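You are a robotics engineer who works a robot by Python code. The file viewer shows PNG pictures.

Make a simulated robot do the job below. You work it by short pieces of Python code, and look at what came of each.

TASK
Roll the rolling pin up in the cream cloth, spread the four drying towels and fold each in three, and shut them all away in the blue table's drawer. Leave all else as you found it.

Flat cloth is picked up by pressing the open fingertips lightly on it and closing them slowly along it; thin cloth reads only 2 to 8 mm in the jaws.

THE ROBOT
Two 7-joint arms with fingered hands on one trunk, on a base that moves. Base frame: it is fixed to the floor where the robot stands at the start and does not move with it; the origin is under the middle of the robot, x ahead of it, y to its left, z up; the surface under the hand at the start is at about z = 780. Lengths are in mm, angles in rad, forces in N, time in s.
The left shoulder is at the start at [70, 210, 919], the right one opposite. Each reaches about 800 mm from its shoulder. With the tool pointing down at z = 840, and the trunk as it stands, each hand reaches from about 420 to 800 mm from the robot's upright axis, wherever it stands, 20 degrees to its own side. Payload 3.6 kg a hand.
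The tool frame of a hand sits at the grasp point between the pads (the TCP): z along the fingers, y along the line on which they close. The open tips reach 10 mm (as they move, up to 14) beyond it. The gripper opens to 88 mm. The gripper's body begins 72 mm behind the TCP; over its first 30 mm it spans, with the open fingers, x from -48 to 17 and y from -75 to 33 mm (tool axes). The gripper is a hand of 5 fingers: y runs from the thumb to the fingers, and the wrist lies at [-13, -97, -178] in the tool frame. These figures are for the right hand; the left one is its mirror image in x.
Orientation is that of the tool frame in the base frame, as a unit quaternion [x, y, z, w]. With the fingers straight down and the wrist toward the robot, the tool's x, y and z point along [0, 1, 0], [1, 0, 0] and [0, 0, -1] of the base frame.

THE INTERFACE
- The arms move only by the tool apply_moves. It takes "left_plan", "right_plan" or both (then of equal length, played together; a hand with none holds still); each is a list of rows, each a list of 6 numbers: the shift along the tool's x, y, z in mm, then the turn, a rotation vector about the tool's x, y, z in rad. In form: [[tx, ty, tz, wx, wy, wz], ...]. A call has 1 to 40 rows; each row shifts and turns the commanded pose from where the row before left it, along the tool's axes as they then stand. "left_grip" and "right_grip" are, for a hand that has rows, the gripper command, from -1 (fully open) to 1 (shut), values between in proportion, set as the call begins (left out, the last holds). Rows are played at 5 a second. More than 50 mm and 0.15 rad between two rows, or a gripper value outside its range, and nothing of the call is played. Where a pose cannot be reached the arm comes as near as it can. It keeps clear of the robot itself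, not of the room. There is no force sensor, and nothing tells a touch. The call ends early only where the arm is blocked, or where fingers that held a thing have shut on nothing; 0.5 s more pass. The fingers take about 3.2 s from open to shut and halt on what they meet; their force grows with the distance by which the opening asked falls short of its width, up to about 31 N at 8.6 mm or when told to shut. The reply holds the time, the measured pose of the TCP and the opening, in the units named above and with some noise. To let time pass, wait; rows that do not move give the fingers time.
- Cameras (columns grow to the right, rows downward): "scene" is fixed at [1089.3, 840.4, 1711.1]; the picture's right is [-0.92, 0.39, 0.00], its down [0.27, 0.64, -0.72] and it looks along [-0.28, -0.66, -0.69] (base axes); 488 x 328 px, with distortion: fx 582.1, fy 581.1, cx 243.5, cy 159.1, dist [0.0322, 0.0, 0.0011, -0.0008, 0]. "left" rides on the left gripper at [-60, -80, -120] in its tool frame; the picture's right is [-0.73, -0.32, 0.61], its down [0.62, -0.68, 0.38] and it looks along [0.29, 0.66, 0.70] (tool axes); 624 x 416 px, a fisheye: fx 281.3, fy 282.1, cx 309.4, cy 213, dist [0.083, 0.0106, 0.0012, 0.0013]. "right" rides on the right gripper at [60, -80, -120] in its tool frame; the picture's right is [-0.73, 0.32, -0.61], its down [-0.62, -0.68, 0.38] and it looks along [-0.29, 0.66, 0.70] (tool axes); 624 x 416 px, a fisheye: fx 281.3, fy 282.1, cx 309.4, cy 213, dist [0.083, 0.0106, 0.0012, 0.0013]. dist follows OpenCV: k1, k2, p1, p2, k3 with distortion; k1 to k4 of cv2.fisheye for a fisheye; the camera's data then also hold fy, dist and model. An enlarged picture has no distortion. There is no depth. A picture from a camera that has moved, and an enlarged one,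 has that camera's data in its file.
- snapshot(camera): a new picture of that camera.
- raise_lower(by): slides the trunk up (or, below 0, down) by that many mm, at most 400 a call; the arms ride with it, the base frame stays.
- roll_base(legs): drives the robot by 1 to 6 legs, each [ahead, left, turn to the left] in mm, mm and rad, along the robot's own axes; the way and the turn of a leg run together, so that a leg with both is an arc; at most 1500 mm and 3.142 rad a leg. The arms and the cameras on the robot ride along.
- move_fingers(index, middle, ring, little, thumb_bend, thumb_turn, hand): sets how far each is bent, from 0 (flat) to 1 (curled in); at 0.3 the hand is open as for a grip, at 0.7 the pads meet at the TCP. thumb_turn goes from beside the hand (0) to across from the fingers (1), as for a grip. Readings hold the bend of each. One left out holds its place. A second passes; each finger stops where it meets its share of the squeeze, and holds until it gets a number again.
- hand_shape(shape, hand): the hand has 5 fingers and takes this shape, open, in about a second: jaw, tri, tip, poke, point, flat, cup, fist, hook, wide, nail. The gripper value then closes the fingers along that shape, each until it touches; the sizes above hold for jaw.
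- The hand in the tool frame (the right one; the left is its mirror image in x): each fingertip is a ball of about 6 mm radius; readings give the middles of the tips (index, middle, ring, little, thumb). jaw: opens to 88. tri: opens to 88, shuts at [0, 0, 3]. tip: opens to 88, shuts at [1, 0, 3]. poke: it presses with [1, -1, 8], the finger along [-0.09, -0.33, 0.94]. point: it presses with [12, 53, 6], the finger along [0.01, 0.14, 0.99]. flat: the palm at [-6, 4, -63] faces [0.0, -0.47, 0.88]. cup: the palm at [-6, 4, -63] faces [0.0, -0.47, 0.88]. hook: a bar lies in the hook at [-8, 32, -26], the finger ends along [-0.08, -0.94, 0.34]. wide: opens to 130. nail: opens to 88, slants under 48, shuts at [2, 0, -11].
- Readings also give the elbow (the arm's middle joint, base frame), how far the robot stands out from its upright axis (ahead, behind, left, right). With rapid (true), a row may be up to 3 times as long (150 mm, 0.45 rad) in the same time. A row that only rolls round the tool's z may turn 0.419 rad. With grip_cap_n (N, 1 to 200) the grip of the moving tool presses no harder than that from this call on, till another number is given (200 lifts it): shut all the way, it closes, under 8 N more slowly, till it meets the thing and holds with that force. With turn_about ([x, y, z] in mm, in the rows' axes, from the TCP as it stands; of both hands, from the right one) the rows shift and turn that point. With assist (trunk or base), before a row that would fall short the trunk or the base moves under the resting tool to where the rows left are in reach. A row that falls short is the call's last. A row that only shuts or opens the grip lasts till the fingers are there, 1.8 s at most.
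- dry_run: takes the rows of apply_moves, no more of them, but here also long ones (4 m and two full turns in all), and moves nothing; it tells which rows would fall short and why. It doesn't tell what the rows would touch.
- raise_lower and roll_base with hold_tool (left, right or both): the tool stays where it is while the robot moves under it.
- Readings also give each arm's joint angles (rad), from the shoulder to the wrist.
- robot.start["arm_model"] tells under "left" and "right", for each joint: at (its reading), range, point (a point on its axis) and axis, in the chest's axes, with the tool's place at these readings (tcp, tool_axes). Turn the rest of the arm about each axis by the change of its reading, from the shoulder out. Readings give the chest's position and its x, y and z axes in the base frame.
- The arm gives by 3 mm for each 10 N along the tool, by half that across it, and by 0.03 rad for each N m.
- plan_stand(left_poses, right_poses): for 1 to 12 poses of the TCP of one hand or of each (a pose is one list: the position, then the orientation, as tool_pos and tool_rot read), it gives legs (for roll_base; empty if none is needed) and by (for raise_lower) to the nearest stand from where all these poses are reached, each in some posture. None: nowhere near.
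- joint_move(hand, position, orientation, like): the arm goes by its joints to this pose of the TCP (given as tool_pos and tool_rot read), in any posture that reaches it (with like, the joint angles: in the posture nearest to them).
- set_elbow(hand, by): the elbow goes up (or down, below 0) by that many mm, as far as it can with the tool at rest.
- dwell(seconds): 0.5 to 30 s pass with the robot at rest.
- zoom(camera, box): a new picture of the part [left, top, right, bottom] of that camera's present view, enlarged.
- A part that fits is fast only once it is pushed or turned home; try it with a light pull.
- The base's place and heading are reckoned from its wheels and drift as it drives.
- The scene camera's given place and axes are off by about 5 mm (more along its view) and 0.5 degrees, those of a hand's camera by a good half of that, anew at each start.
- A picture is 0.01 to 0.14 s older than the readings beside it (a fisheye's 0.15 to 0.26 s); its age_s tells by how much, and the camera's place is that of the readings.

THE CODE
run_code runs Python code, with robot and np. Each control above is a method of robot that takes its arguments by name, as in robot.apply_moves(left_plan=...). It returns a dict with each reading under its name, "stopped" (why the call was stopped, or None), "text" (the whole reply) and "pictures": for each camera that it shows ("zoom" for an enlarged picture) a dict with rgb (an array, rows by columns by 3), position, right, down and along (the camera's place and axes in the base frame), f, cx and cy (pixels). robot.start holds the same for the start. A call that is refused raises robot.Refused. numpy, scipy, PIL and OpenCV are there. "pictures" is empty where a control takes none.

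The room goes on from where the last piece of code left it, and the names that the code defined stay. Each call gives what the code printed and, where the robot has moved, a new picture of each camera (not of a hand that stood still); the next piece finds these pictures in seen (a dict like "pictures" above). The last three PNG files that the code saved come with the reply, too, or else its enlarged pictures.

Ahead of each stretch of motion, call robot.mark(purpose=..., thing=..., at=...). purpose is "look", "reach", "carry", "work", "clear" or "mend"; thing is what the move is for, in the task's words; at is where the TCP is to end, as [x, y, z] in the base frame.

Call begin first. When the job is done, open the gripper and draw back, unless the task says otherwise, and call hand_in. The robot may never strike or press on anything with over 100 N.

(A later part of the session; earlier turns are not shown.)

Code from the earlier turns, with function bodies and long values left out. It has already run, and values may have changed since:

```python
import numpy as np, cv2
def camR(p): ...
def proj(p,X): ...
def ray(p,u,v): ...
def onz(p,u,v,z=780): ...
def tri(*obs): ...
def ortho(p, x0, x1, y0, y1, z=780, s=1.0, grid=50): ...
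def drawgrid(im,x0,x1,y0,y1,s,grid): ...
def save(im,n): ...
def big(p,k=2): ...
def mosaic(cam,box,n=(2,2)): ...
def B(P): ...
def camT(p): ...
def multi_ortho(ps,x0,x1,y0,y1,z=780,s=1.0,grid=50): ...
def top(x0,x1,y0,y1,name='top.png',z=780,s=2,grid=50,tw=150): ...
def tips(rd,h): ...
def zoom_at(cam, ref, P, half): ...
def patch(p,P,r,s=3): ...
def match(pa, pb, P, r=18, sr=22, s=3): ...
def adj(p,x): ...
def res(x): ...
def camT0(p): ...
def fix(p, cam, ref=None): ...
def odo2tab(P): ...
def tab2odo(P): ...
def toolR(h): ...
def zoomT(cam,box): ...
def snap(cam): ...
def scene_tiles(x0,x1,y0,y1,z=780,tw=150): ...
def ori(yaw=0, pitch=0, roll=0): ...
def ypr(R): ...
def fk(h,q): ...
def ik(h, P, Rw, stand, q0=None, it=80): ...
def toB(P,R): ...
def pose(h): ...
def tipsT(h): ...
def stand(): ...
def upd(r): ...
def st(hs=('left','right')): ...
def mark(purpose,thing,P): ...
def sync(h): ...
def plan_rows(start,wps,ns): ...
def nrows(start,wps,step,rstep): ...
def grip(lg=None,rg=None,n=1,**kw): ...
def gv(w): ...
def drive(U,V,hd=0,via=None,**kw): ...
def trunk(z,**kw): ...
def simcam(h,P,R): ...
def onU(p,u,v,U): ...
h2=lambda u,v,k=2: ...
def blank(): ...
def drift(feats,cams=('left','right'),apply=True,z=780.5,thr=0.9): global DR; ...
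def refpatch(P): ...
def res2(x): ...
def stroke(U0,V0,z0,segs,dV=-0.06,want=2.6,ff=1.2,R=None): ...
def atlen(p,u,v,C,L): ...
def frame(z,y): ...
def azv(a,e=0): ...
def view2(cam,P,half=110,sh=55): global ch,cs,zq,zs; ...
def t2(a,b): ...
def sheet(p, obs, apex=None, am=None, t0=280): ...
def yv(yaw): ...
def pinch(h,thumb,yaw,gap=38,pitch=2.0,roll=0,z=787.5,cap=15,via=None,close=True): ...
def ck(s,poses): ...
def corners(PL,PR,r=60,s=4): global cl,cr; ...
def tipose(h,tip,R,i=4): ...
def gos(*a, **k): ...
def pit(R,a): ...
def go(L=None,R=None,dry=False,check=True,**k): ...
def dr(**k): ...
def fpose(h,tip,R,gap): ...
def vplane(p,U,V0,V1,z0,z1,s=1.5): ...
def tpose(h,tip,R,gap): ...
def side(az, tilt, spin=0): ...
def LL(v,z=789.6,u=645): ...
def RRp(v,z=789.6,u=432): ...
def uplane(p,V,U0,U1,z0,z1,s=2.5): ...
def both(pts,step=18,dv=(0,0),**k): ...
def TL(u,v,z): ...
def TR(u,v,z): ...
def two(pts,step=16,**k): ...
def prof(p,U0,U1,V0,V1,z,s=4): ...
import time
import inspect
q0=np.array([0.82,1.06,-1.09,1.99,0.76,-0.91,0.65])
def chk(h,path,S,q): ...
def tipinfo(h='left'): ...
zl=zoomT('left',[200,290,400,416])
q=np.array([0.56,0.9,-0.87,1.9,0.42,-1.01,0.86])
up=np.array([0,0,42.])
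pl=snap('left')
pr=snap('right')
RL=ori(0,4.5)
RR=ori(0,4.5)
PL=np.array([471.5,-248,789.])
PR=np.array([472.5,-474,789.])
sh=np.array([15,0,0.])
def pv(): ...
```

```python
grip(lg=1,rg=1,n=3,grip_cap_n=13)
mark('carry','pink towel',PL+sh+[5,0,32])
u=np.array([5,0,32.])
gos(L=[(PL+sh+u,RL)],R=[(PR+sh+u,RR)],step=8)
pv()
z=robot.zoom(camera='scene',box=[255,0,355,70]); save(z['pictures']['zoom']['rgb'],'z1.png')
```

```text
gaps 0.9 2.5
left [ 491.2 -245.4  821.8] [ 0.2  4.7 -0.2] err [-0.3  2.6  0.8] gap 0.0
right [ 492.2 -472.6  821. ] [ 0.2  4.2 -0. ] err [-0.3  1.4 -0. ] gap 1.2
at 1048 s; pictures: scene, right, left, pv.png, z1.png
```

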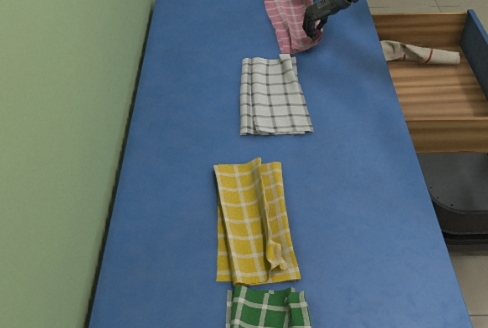

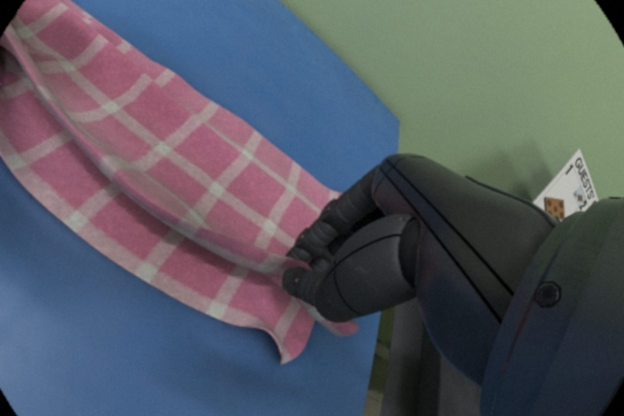

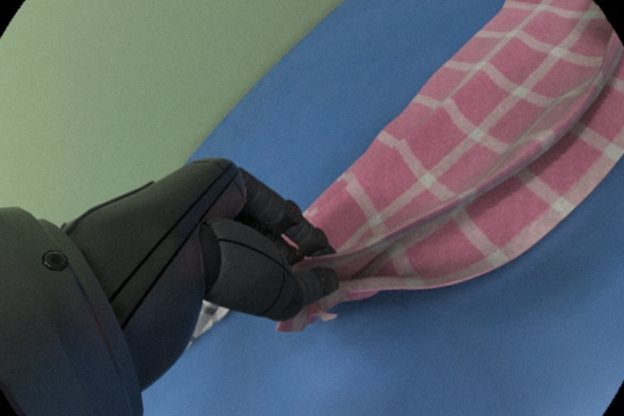

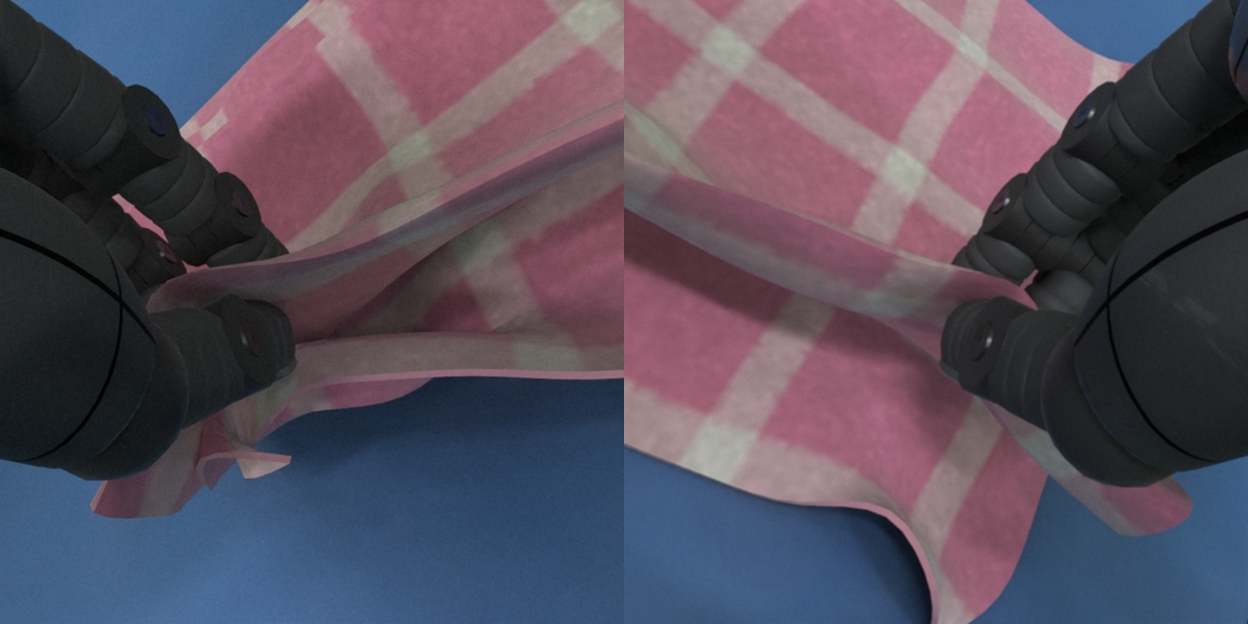

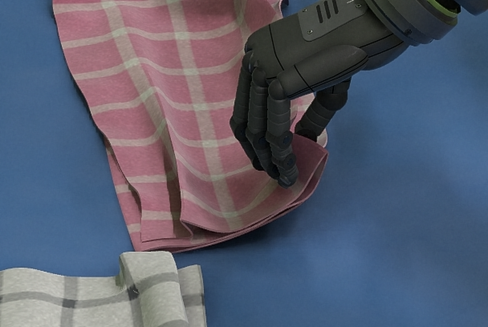

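```python
pr=snap('right'); pl=snap('left')
save(np.vstack([np.array(ortho(p,410,560,-560,-330,z=782,s=4,grid=20)) for p in (pr,)]),'o.png')
zl=zoomT('right',[190,270,370,400]); save(zl['rgb'],'z2.png')
print(np.round(tipsT('right')))
```

```text
[[ 497. -469.  819.]
 [ 495. -482.  819.]
 [ 491. -496.  820.]
 [ 492. -508.  831.]
 [ 487. -473.  820.]]
at 1048 s; pictures: o.png, z2.png
```

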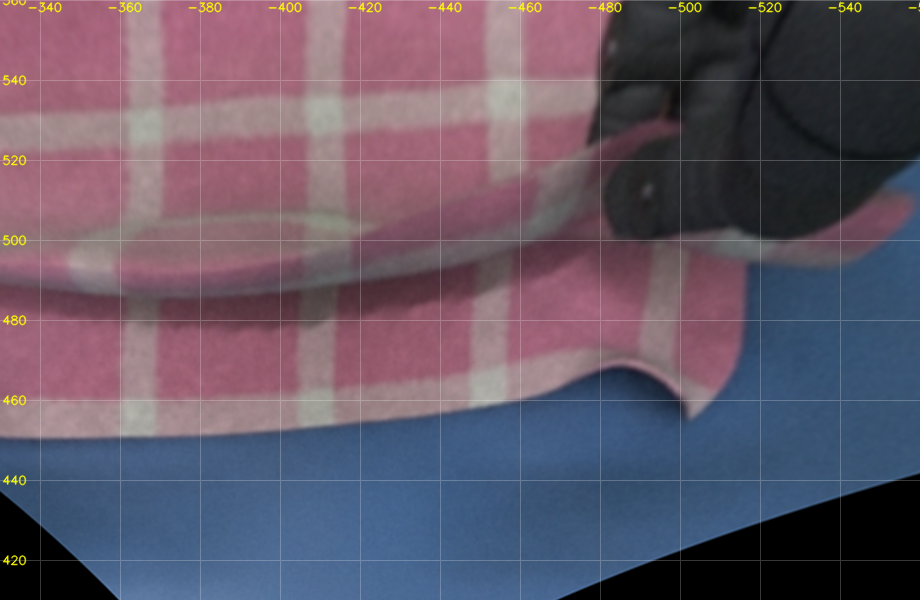

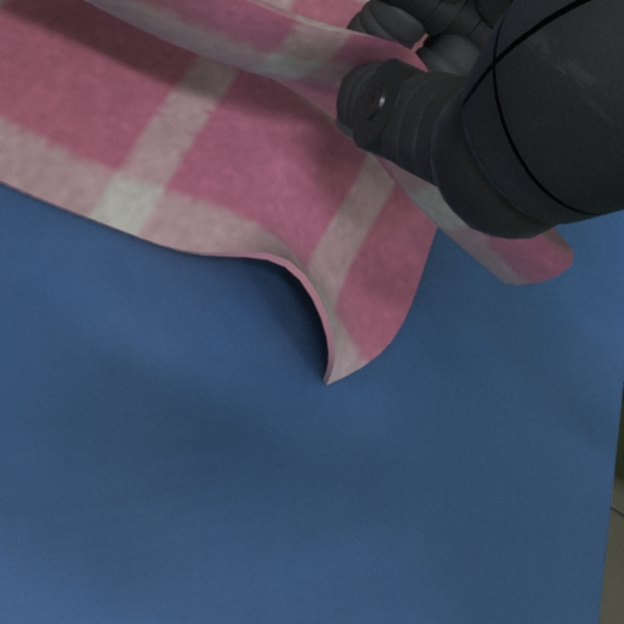

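```python
mark('mend','pink towel',[478,-482,789])
gos(R=[(np.array([480,-481,807.]),RR)],step=10)
grip(rg=gv(48),n=2)
pr=snap('right'); save(np.array(ortho(pr,410,560,-560,-330,z=782,s=4,grid=20)),'o.png')
print(np.round(tipsT('right')))
zl=zoomT('right',[180,200,380,400]); save(zl['rgb'],'z2.png')
```

```text
right [ 479.9 -479.5  807.6] [0.2 4.3 0.1] err [-0.1  1.5  0.6] gap 1.2
gaps 0.0 47.1
[[ 511. -474.  808.]
 [ 511. -490.  807.]
 [ 509. -503.  809.]
 [ 511. -515.  820.]
 [ 449. -480.  803.]]
at 1051 s; pictures: scene, right, o.png, z2.png
```

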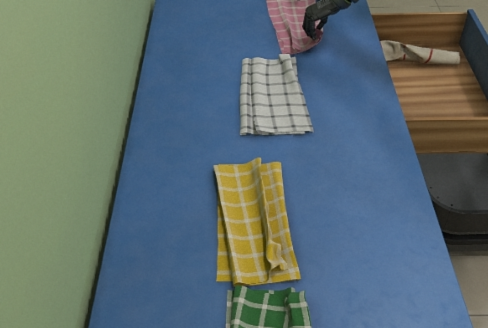

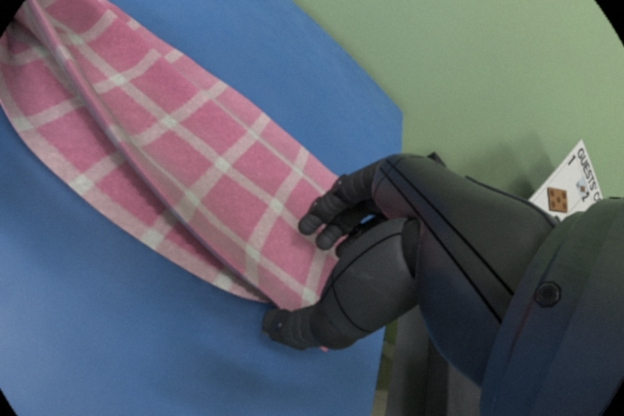

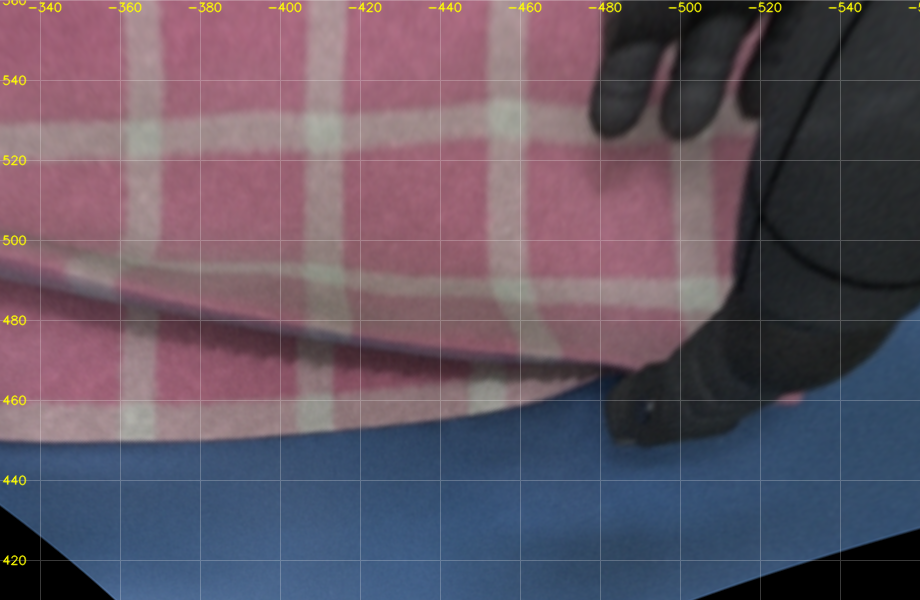

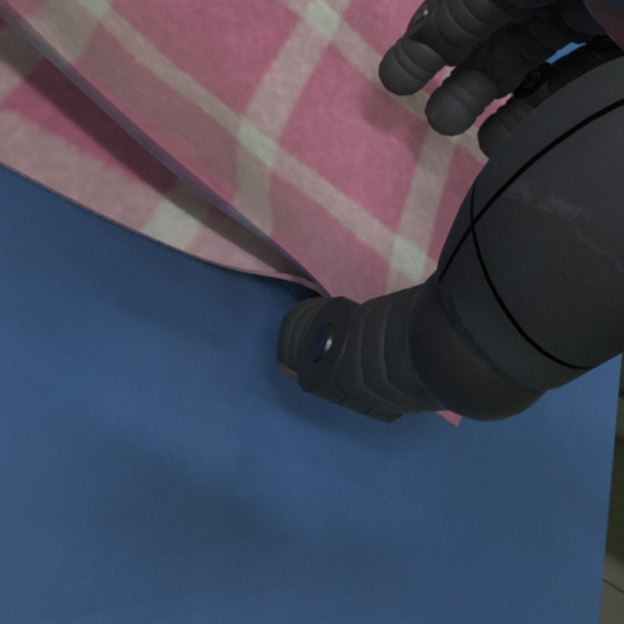

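```python
PR=np.array([479,-484,789.])
gos(R=[(PR,RR)],step=10,grip_cap_n=15)
gos(R=[(PR+[14,0,0.5],RR)],rg=gv(15),step=2.7,hold=2)
zl=zoomT('right',[180,200,380,400]); save(zl['rgb'],'z2.png')
grip(rg=1,n=3,grip_cap_n=13)
gos(R=[(np.array([494,-480,821.]),RR)],step=8)
pv()
```

```text
right [ 478.1 -482.4  791.8] [0.2 4.2 0.1] err [-0.9  1.6  2.8] gap 47.1
right [ 492.2 -482.2  790.9] [0.2 4.3 0.1] err [-0.8  1.8  1.4] gap 8.1
gaps 0.0 3.2
right [ 493.6 -478.4  821.5] [0.2 4.3 0.1] err [-0.4  1.6  0.5] gap 2.3
at 1057 s; pictures: scene, right, z2.png, pv.png
```

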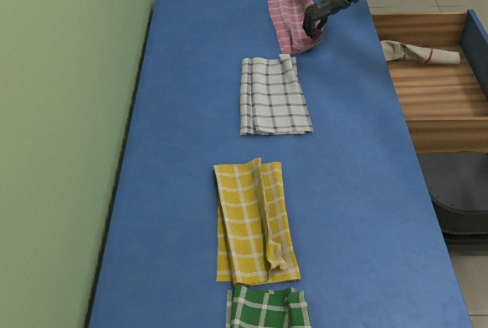

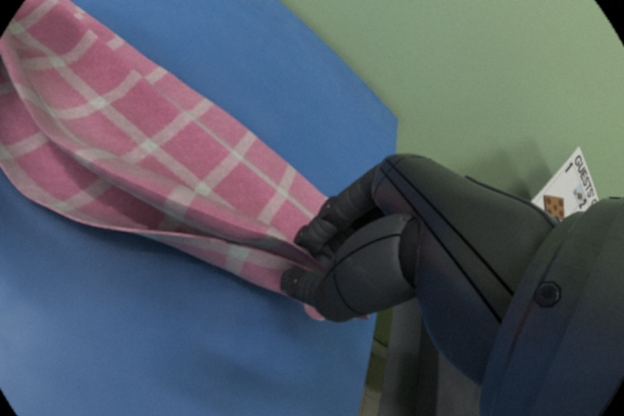

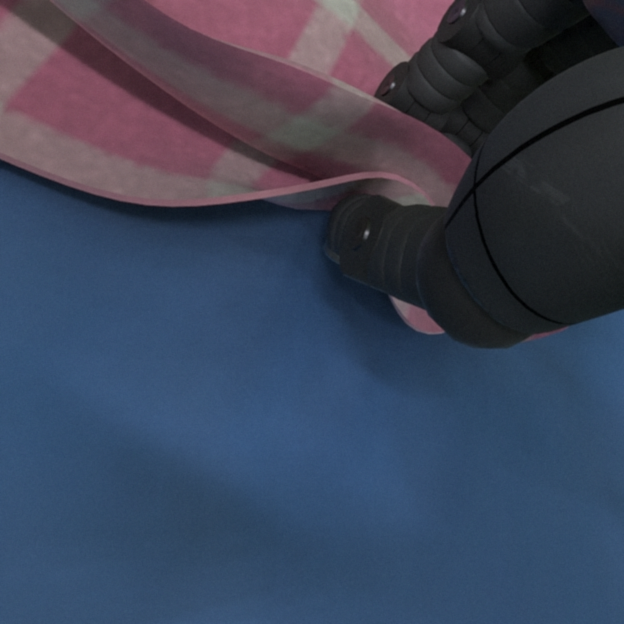

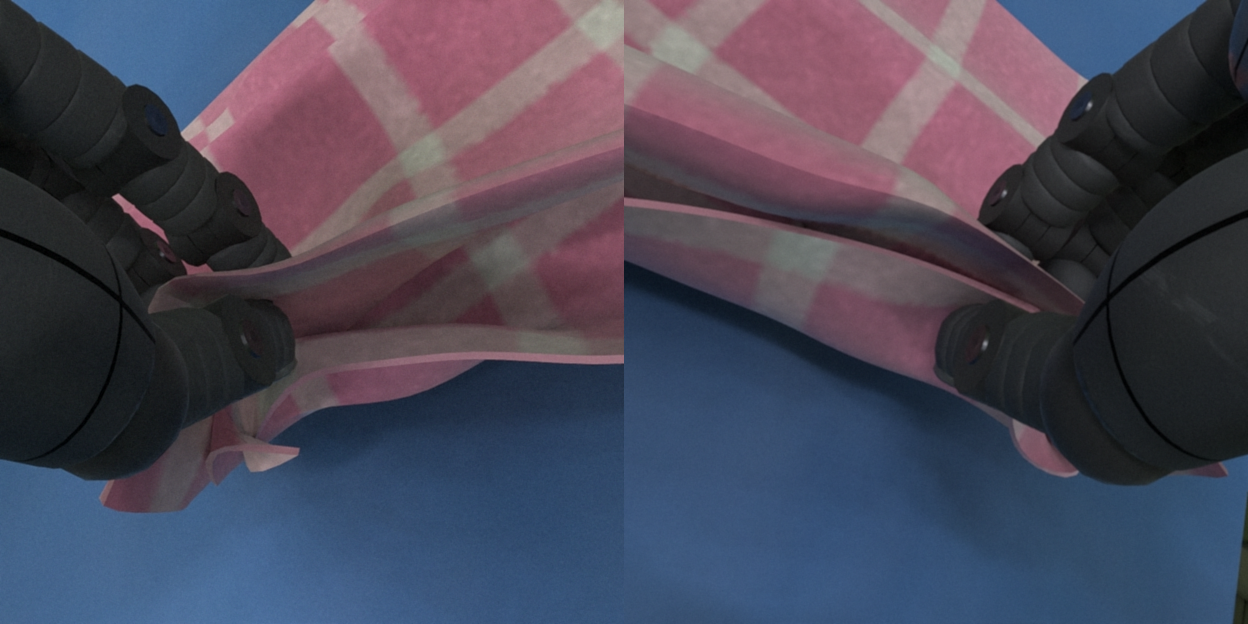

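```python
mark('carry','pink towel',[515,-246,930])
VL,VR=-246,-487
two([(510,860,512,860),(518,900,520,900),(512,932,514,932)],step=14)
time.sleep(0.6)
z=robot.zoom(camera='scene',box=[255,0,355,70]); save(z['pictures']['zoom']['rgb'],'z1.png')
pl=snap('left'); pr=snap('right')
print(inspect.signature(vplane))
save(np.hstack([pl['rgb'],pr['rgb']]),'h.png')
```

```text
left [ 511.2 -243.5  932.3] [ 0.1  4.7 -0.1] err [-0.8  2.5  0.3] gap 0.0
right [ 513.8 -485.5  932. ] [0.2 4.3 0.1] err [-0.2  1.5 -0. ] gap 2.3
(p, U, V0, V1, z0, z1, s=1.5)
at 1060 s; pictures: scene, right, left, z1.png, h.png
```

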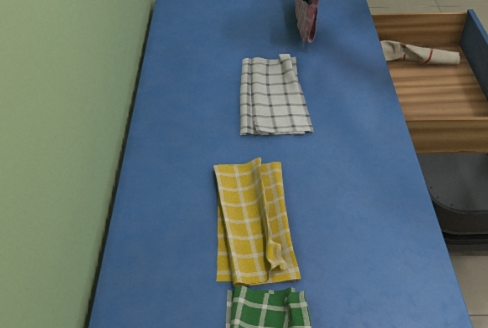

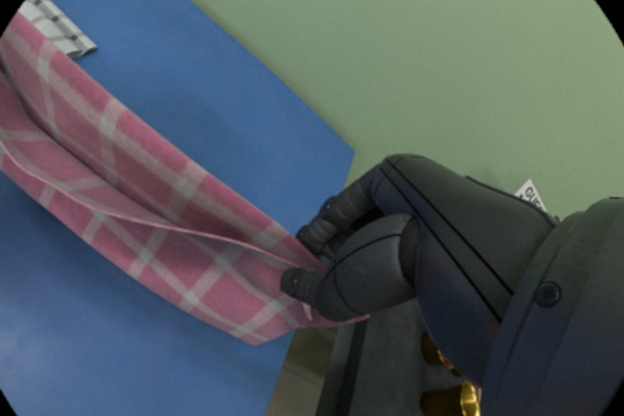

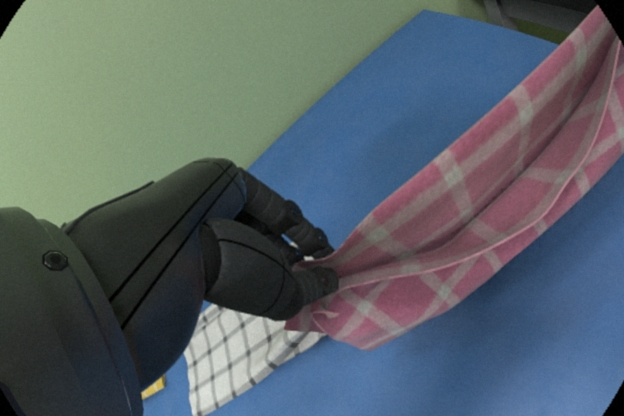

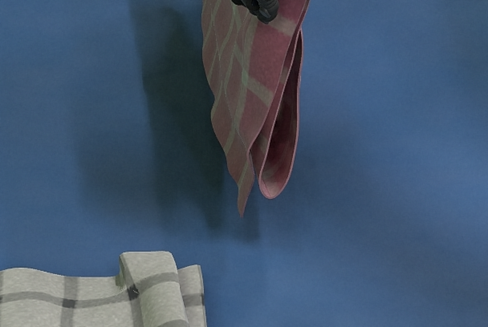

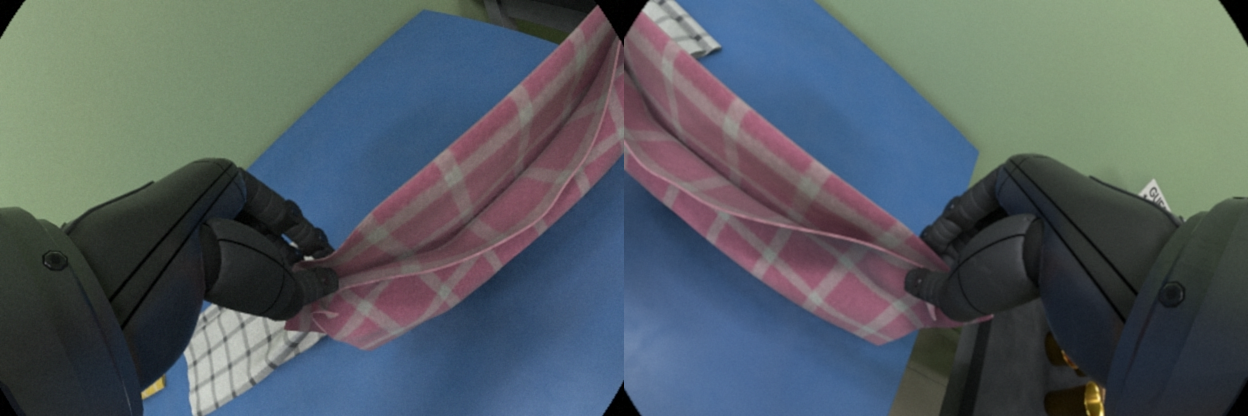

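```python
zs=zoomT('scene',[275,0,345,60])
save(np.array(uplane(zs,-212,440,600,770,960,3)),'u.png')
save(np.vstack([np.array(vplane(p,505,-560,-180,770,960,2.2)) for p in (pl,pr)]),'v.png')
```

```text
at 1060 s; pictures: u.png, v.png
```

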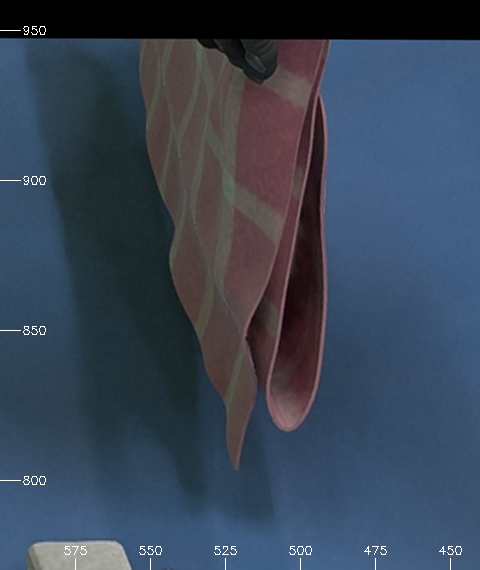

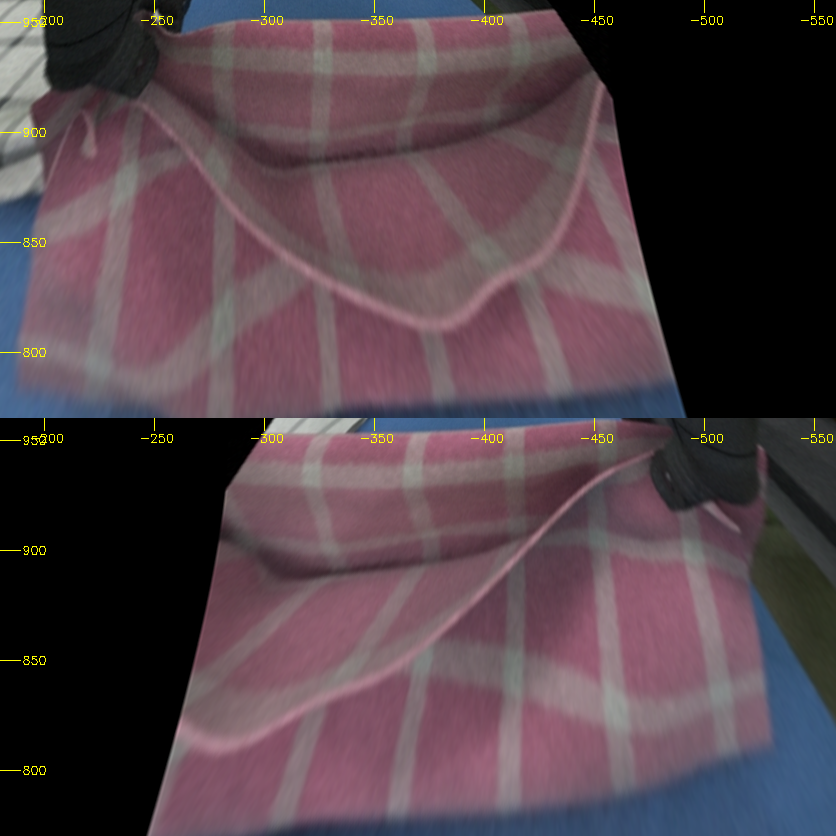

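```python
mark('carry','pink towel',[250,-58,850])
drive(-225,-190,0)
RL=ori(0,12); RR=ori(0,12)
VL,VR=-58,-299
go(L=[(np.array([300,-75,930.]),RL),(np.array([255,VL,915.]),RL),(np.array([245,VL,840.]),RL)],R=[(np.array([302,-316,930.]),RR),(np.array([257,VR,915.]),RR),(np.array([247,VR,840.]),RR)],step=18)
st()
time.sleep(0.5)
pl=snap('left'); pr=snap('right')
save(np.vstack([np.array(ortho(p,200,420,-560,100,z=780,s=1.5,grid=50)) for p in (pl,pr)]),'o.png')
save(np.vstack([np.array(ortho(p,60,330,-560,100,z=630,s=1.5,grid=50)) for p in (pl,pr)]),'o2.png')
z=robot.zoom(camera='scene',box=[360,0,488,130]); save(z['pictures']['zoom']['rgb'],'z1.png')
```

```text
left [ 429.6 -161.1  932.6] [-0.3  4.7 -0.1] gap 0.0 q [ 1.46  0.28 -1.82  1.28  0.8  -0.98  1.35]
right [ 430.2 -403.4  932.7] [-0.2  4.3  0.1] gap 2.3 q [ 0.9   0.6  -0.89  1.43  0.57 -1.13  0.67]
stand [-228.3 -194.1    0.  1227.4] t 1062.1
left [244.8 -57.2 839.6] [-0.  12.  -0.3] err [-0.2  0.8 -0.4] gap 0.0
right [ 247.2 -298.2  839.9] [-0.  12.2 -0.3] err [ 0.2  0.8 -0.1] gap 2.3
left [244.8 -57.2 839.6] [-0.  12.  -0.3] gap 0.0 q [ 1.23  0.76 -2.02  2.05  0.06 -1.22  1.88]
right [ 247.2 -298.2  839.9] [-0.  12.2 -0.3] gap 2.3 q [ 0.89  0.72 -1.6   2.02  0.01 -1.31  1.59]
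stand [-228.3 -194.1    0.  1226.4] t 1066.2
at 1067 s; pictures: scene, right, left, o.png, o2.png, z1.png
```

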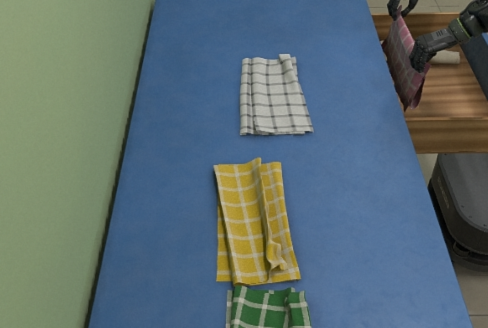

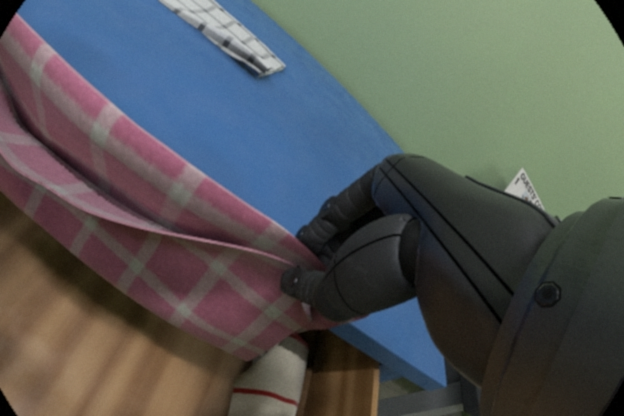

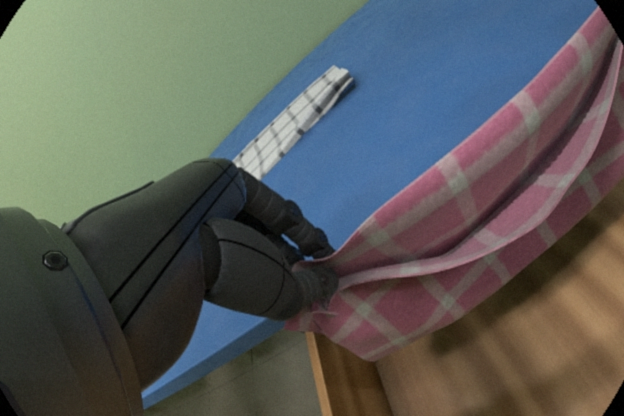

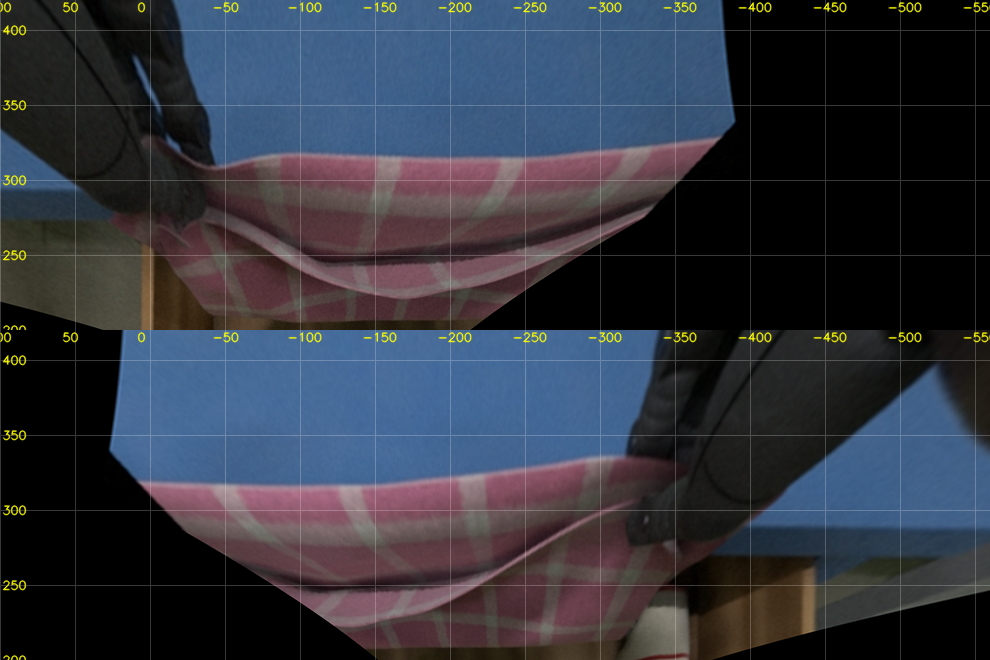

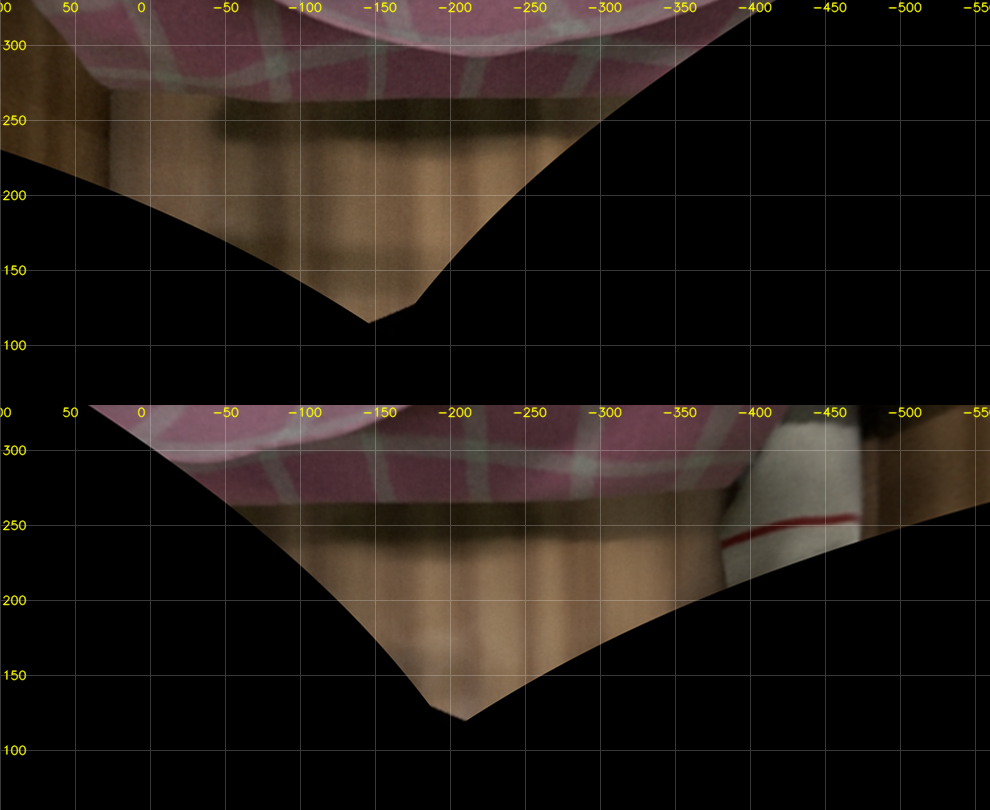

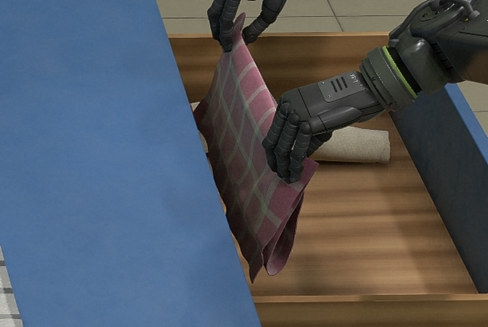

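```python
mark('carry','pink towel',[148,-58,650])
RL=ori(0,16); RR=ori(0,16)
VL,VR=-60,-301
two([(260,790,261,790),(261,760,262,760),(222,718,223,718)],step=12)
z=robot.zoom(camera='scene',box=[370,20,488,130]); save(z['pictures']['zoom']['rgb'],'z1.png')
```

```text
left [221.3 -59.5 717.7] [-0.  15.8 -0.2] err [-0.7  0.5 -0.3] gap 0.0
right [ 223.3 -300.3  717.8] [-0.  16.1 -0.4] err [ 0.3  0.7 -0.2] gap 2.3
at 1071 s; pictures: scene, right, left, z1.png
```

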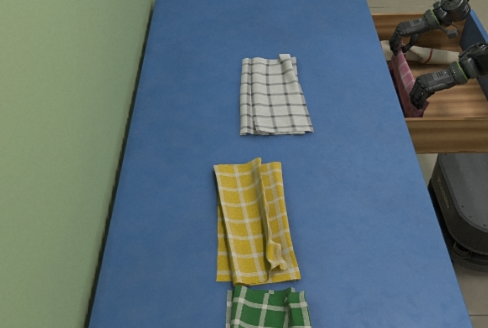

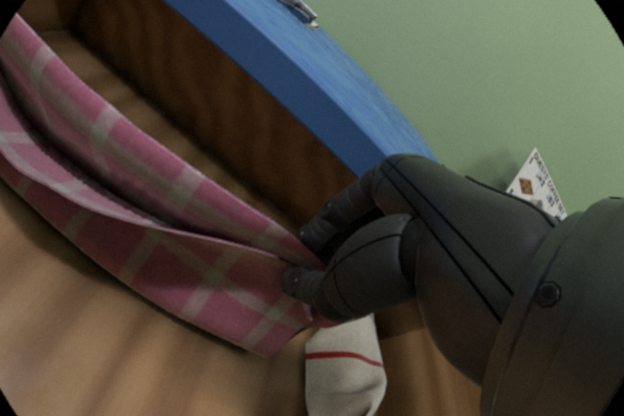

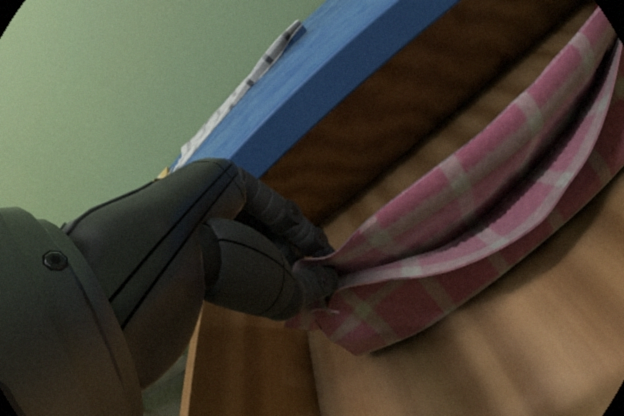

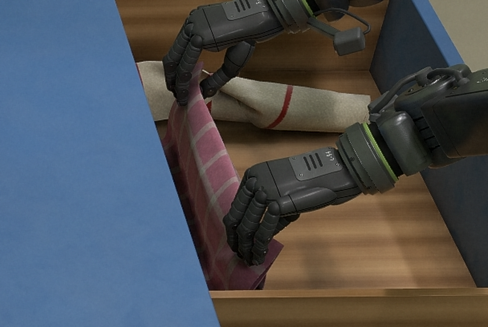

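```python
RL=ori(0,9); RR=ori(0,9)
two([(180,676,181,676),(152,649,153,649)],step=11)
z=robot.zoom(camera='scene',box=[370,20,488,130]); save(z['pictures']['zoom']['rgb'],'z1.png')
pv()
```

```text
left [152.1 -60.7 649. ] [-0.1  8.8 -0.1] err [ 0.1 -0.7 -0. ] gap 0.0
right [ 153.2 -300.9  648.1] [ 0.   8.8 -0.2] err [ 0.2  0.1 -0.9] gap 2.3
at 1074 s; pictures: scene, right, left, z1.png, pv.png
```

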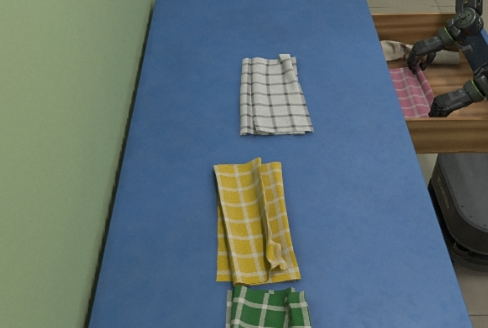

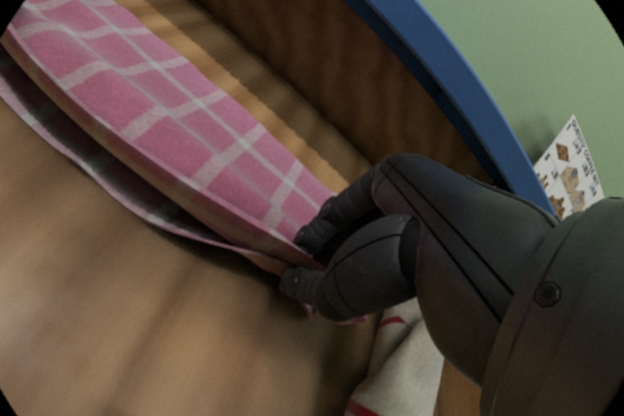

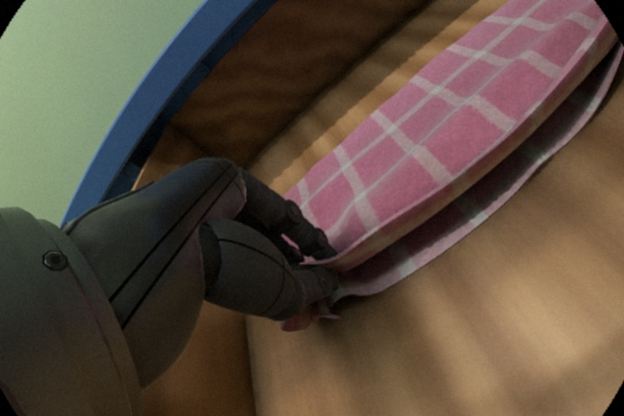

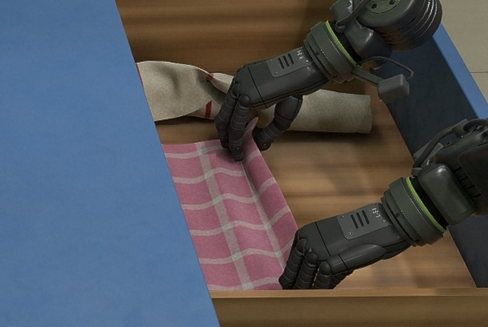

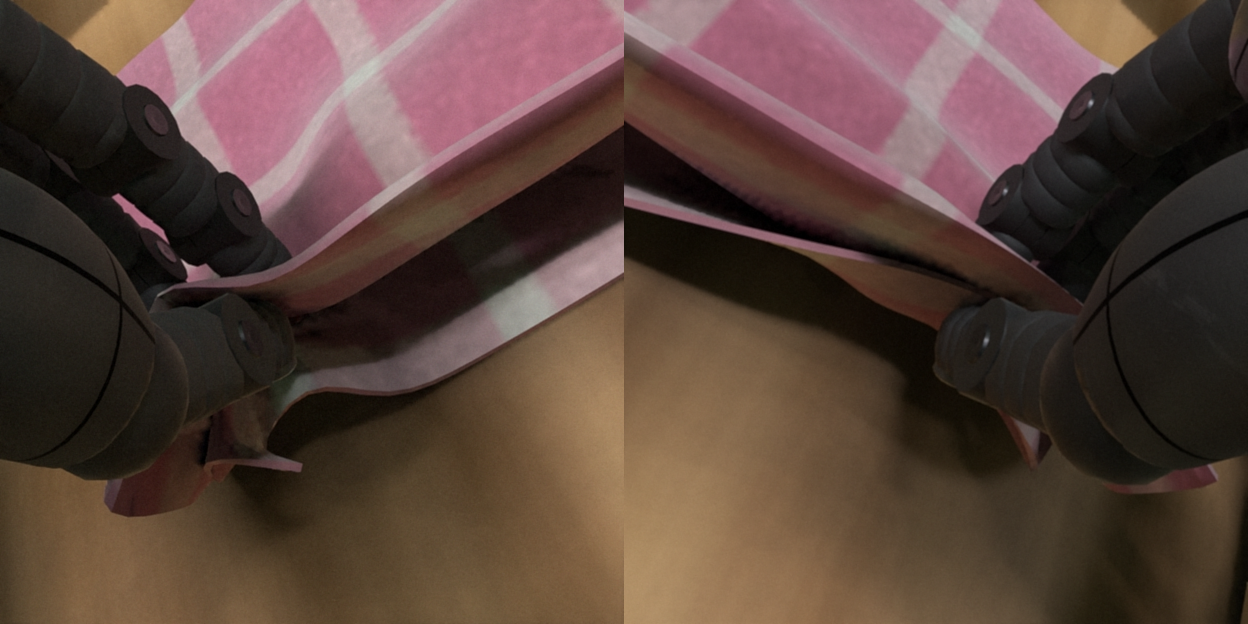

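```python
mark('clear','pink towel',[135,-60,690])
two([(138,649,139,649)],step=2.5,lg=gv(48),rg=gv(48),hold=1)
two([(130,662,131,662),(138,692,139,692)],step=10)
z=robot.zoom(camera='scene',box=[370,20,488,130]); save(z['pictures']['zoom']['rgb'],'z1.png')
pl=snap('left'); pr=snap('right')
save(np.vstack([np.array(ortho(p,60,330,-420,60,z=636,s=2,grid=50)) for p in (pl,pr)]),'o2.png')
```

```text
left [138.3 -60.2 648.4] [-0.1  8.8 -0.1] err [ 0.3 -0.2 -0.6] gap 47.1
right [ 139.8 -301.   648.3] [ 0.   8.8 -0.2] err [ 0.8  0.  -0.7] gap 48.1
left [138.  -60.5 691.9] [-0.1  8.8 -0.1] err [ 0.  -0.5 -0.1] gap 47.1
right [ 139.  -300.8  691. ] [ 0.   8.8 -0.2] err [ 0.   0.2 -1. ] gap 48.1
at 1077 s; pictures: scene, right, left, z1.png, o2.png
```

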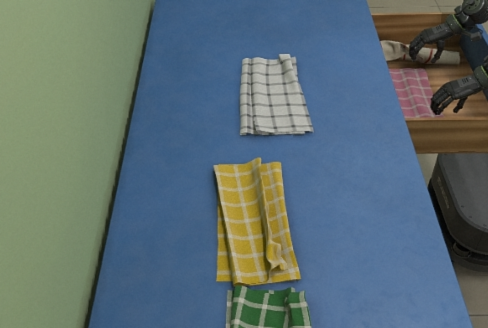

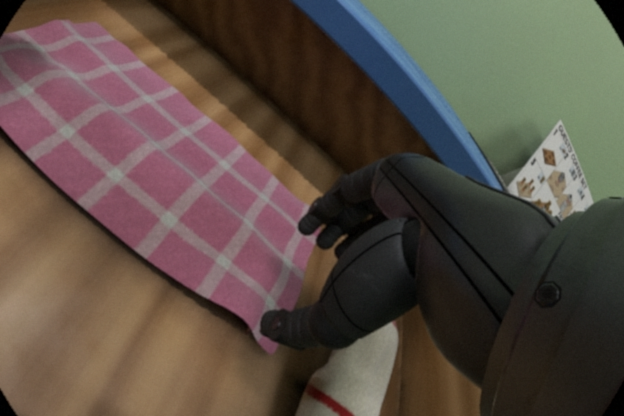

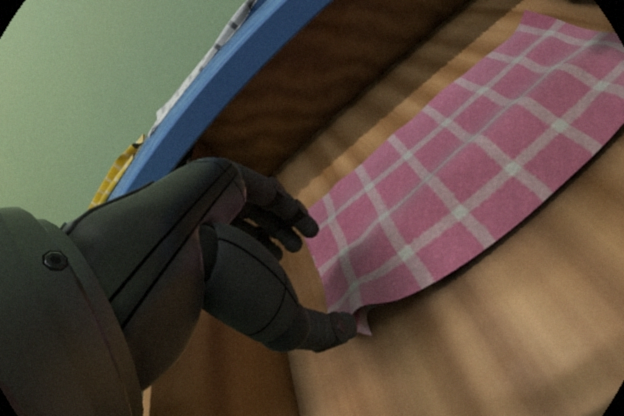

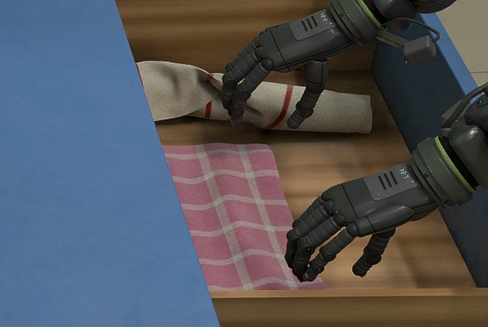

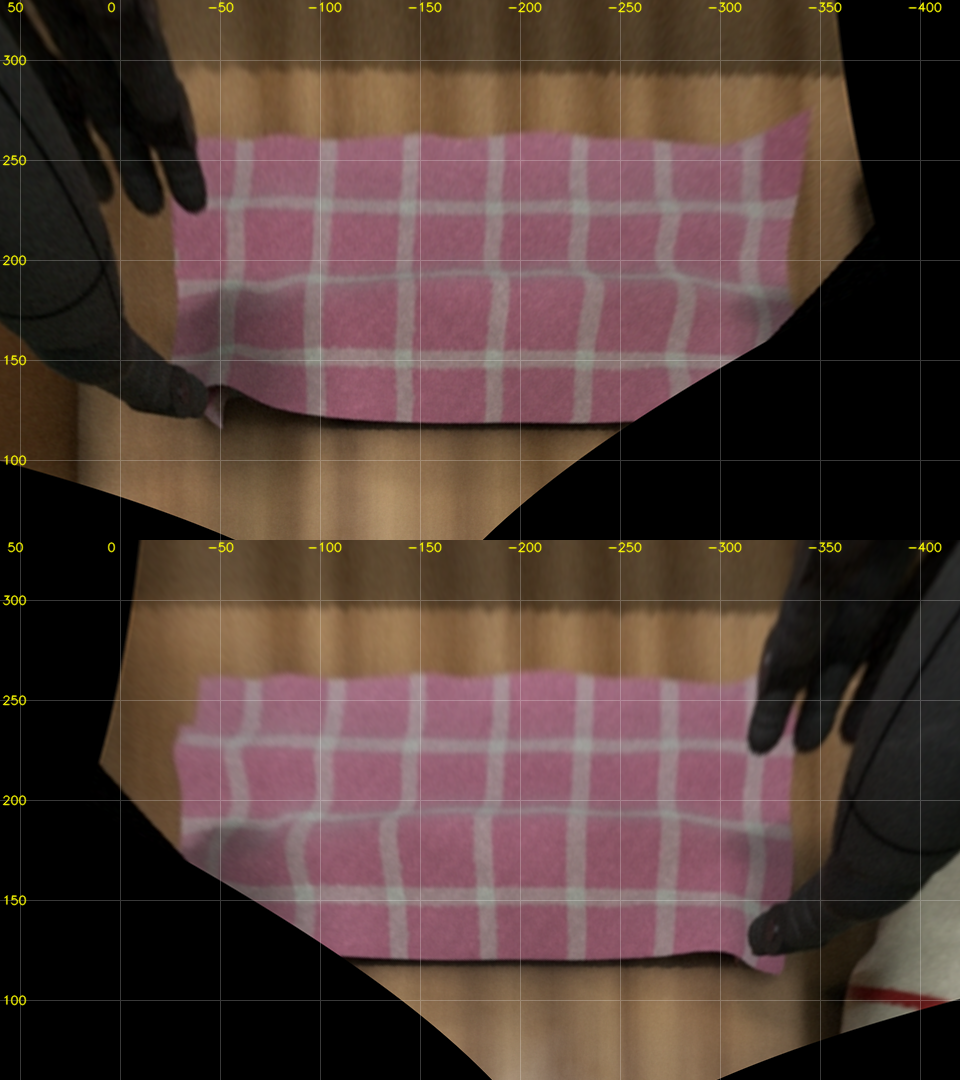

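```python
mark('reach','grey towel',[556,102,832])
RL=ori(0,9); RR=ori(0,9)
go(L=[(np.array([185,-64,770.]),RL),(np.array([235,-70,830.]),RL),(np.array([340,-76,850.]),ori(0,6))],R=[(np.array([185,-304,770.]),RR),(np.array([235,-310,830.]),RR),(np.array([340,-314,850.]),ori(0,6))],step=26)
drive(-80,-15,0)
RL=ori(0,4.5); RR=ori(0,4.5)
go(L=[(np.array([552,102,832.]),RL)],R=[(np.array([560,-135,832.]),RR)],step=22)
pl=snap('left'); pr=snap('right')
save(np.vstack([np.array(ortho(p,490,720,-220,180,z=784,s=2.4,grid=20)) for p in (pl,pr)]),'o.png')
top(490,720,-220,180,'top.png',z=784,s=2.4,grid=20)
```

```text
left [340.8 -76.6 850.1] [-0.1  6.  -0.3] err [ 0.8 -0.6  0.1] gap 47.1
right [ 340.6 -313.5  849.5] [ 0.   6.  -0.2] err [ 0.6  0.5 -0.5] gap 48.1
left [487.1  98.  850.2] [-0.3  6.1 -0.3] gap 47.1 q [ 1.28  0.61 -1.86  1.69  0.41 -1.01  1.6 ]
right [ 486.3 -139.2  849.5] [-0.1  6.2 -0.2] gap 48.1 q [ 1.01  0.64 -1.5   1.69  0.34 -1.09  1.35]
stand [ -79.3  -15.1   -0.4 1228. ] t 1082.9
left [552.5 102.8 831.7] [ 0.2  4.5 -0.3] err [ 0.5  0.8 -0.3] gap 47.1
right [ 560.4 -134.6  832. ] [ 0.1  4.4 -0.2] err [0.4 0.4 0. ] gap 48.1
at 1084 s; pictures: scene, right, left, o.png, top.png
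```

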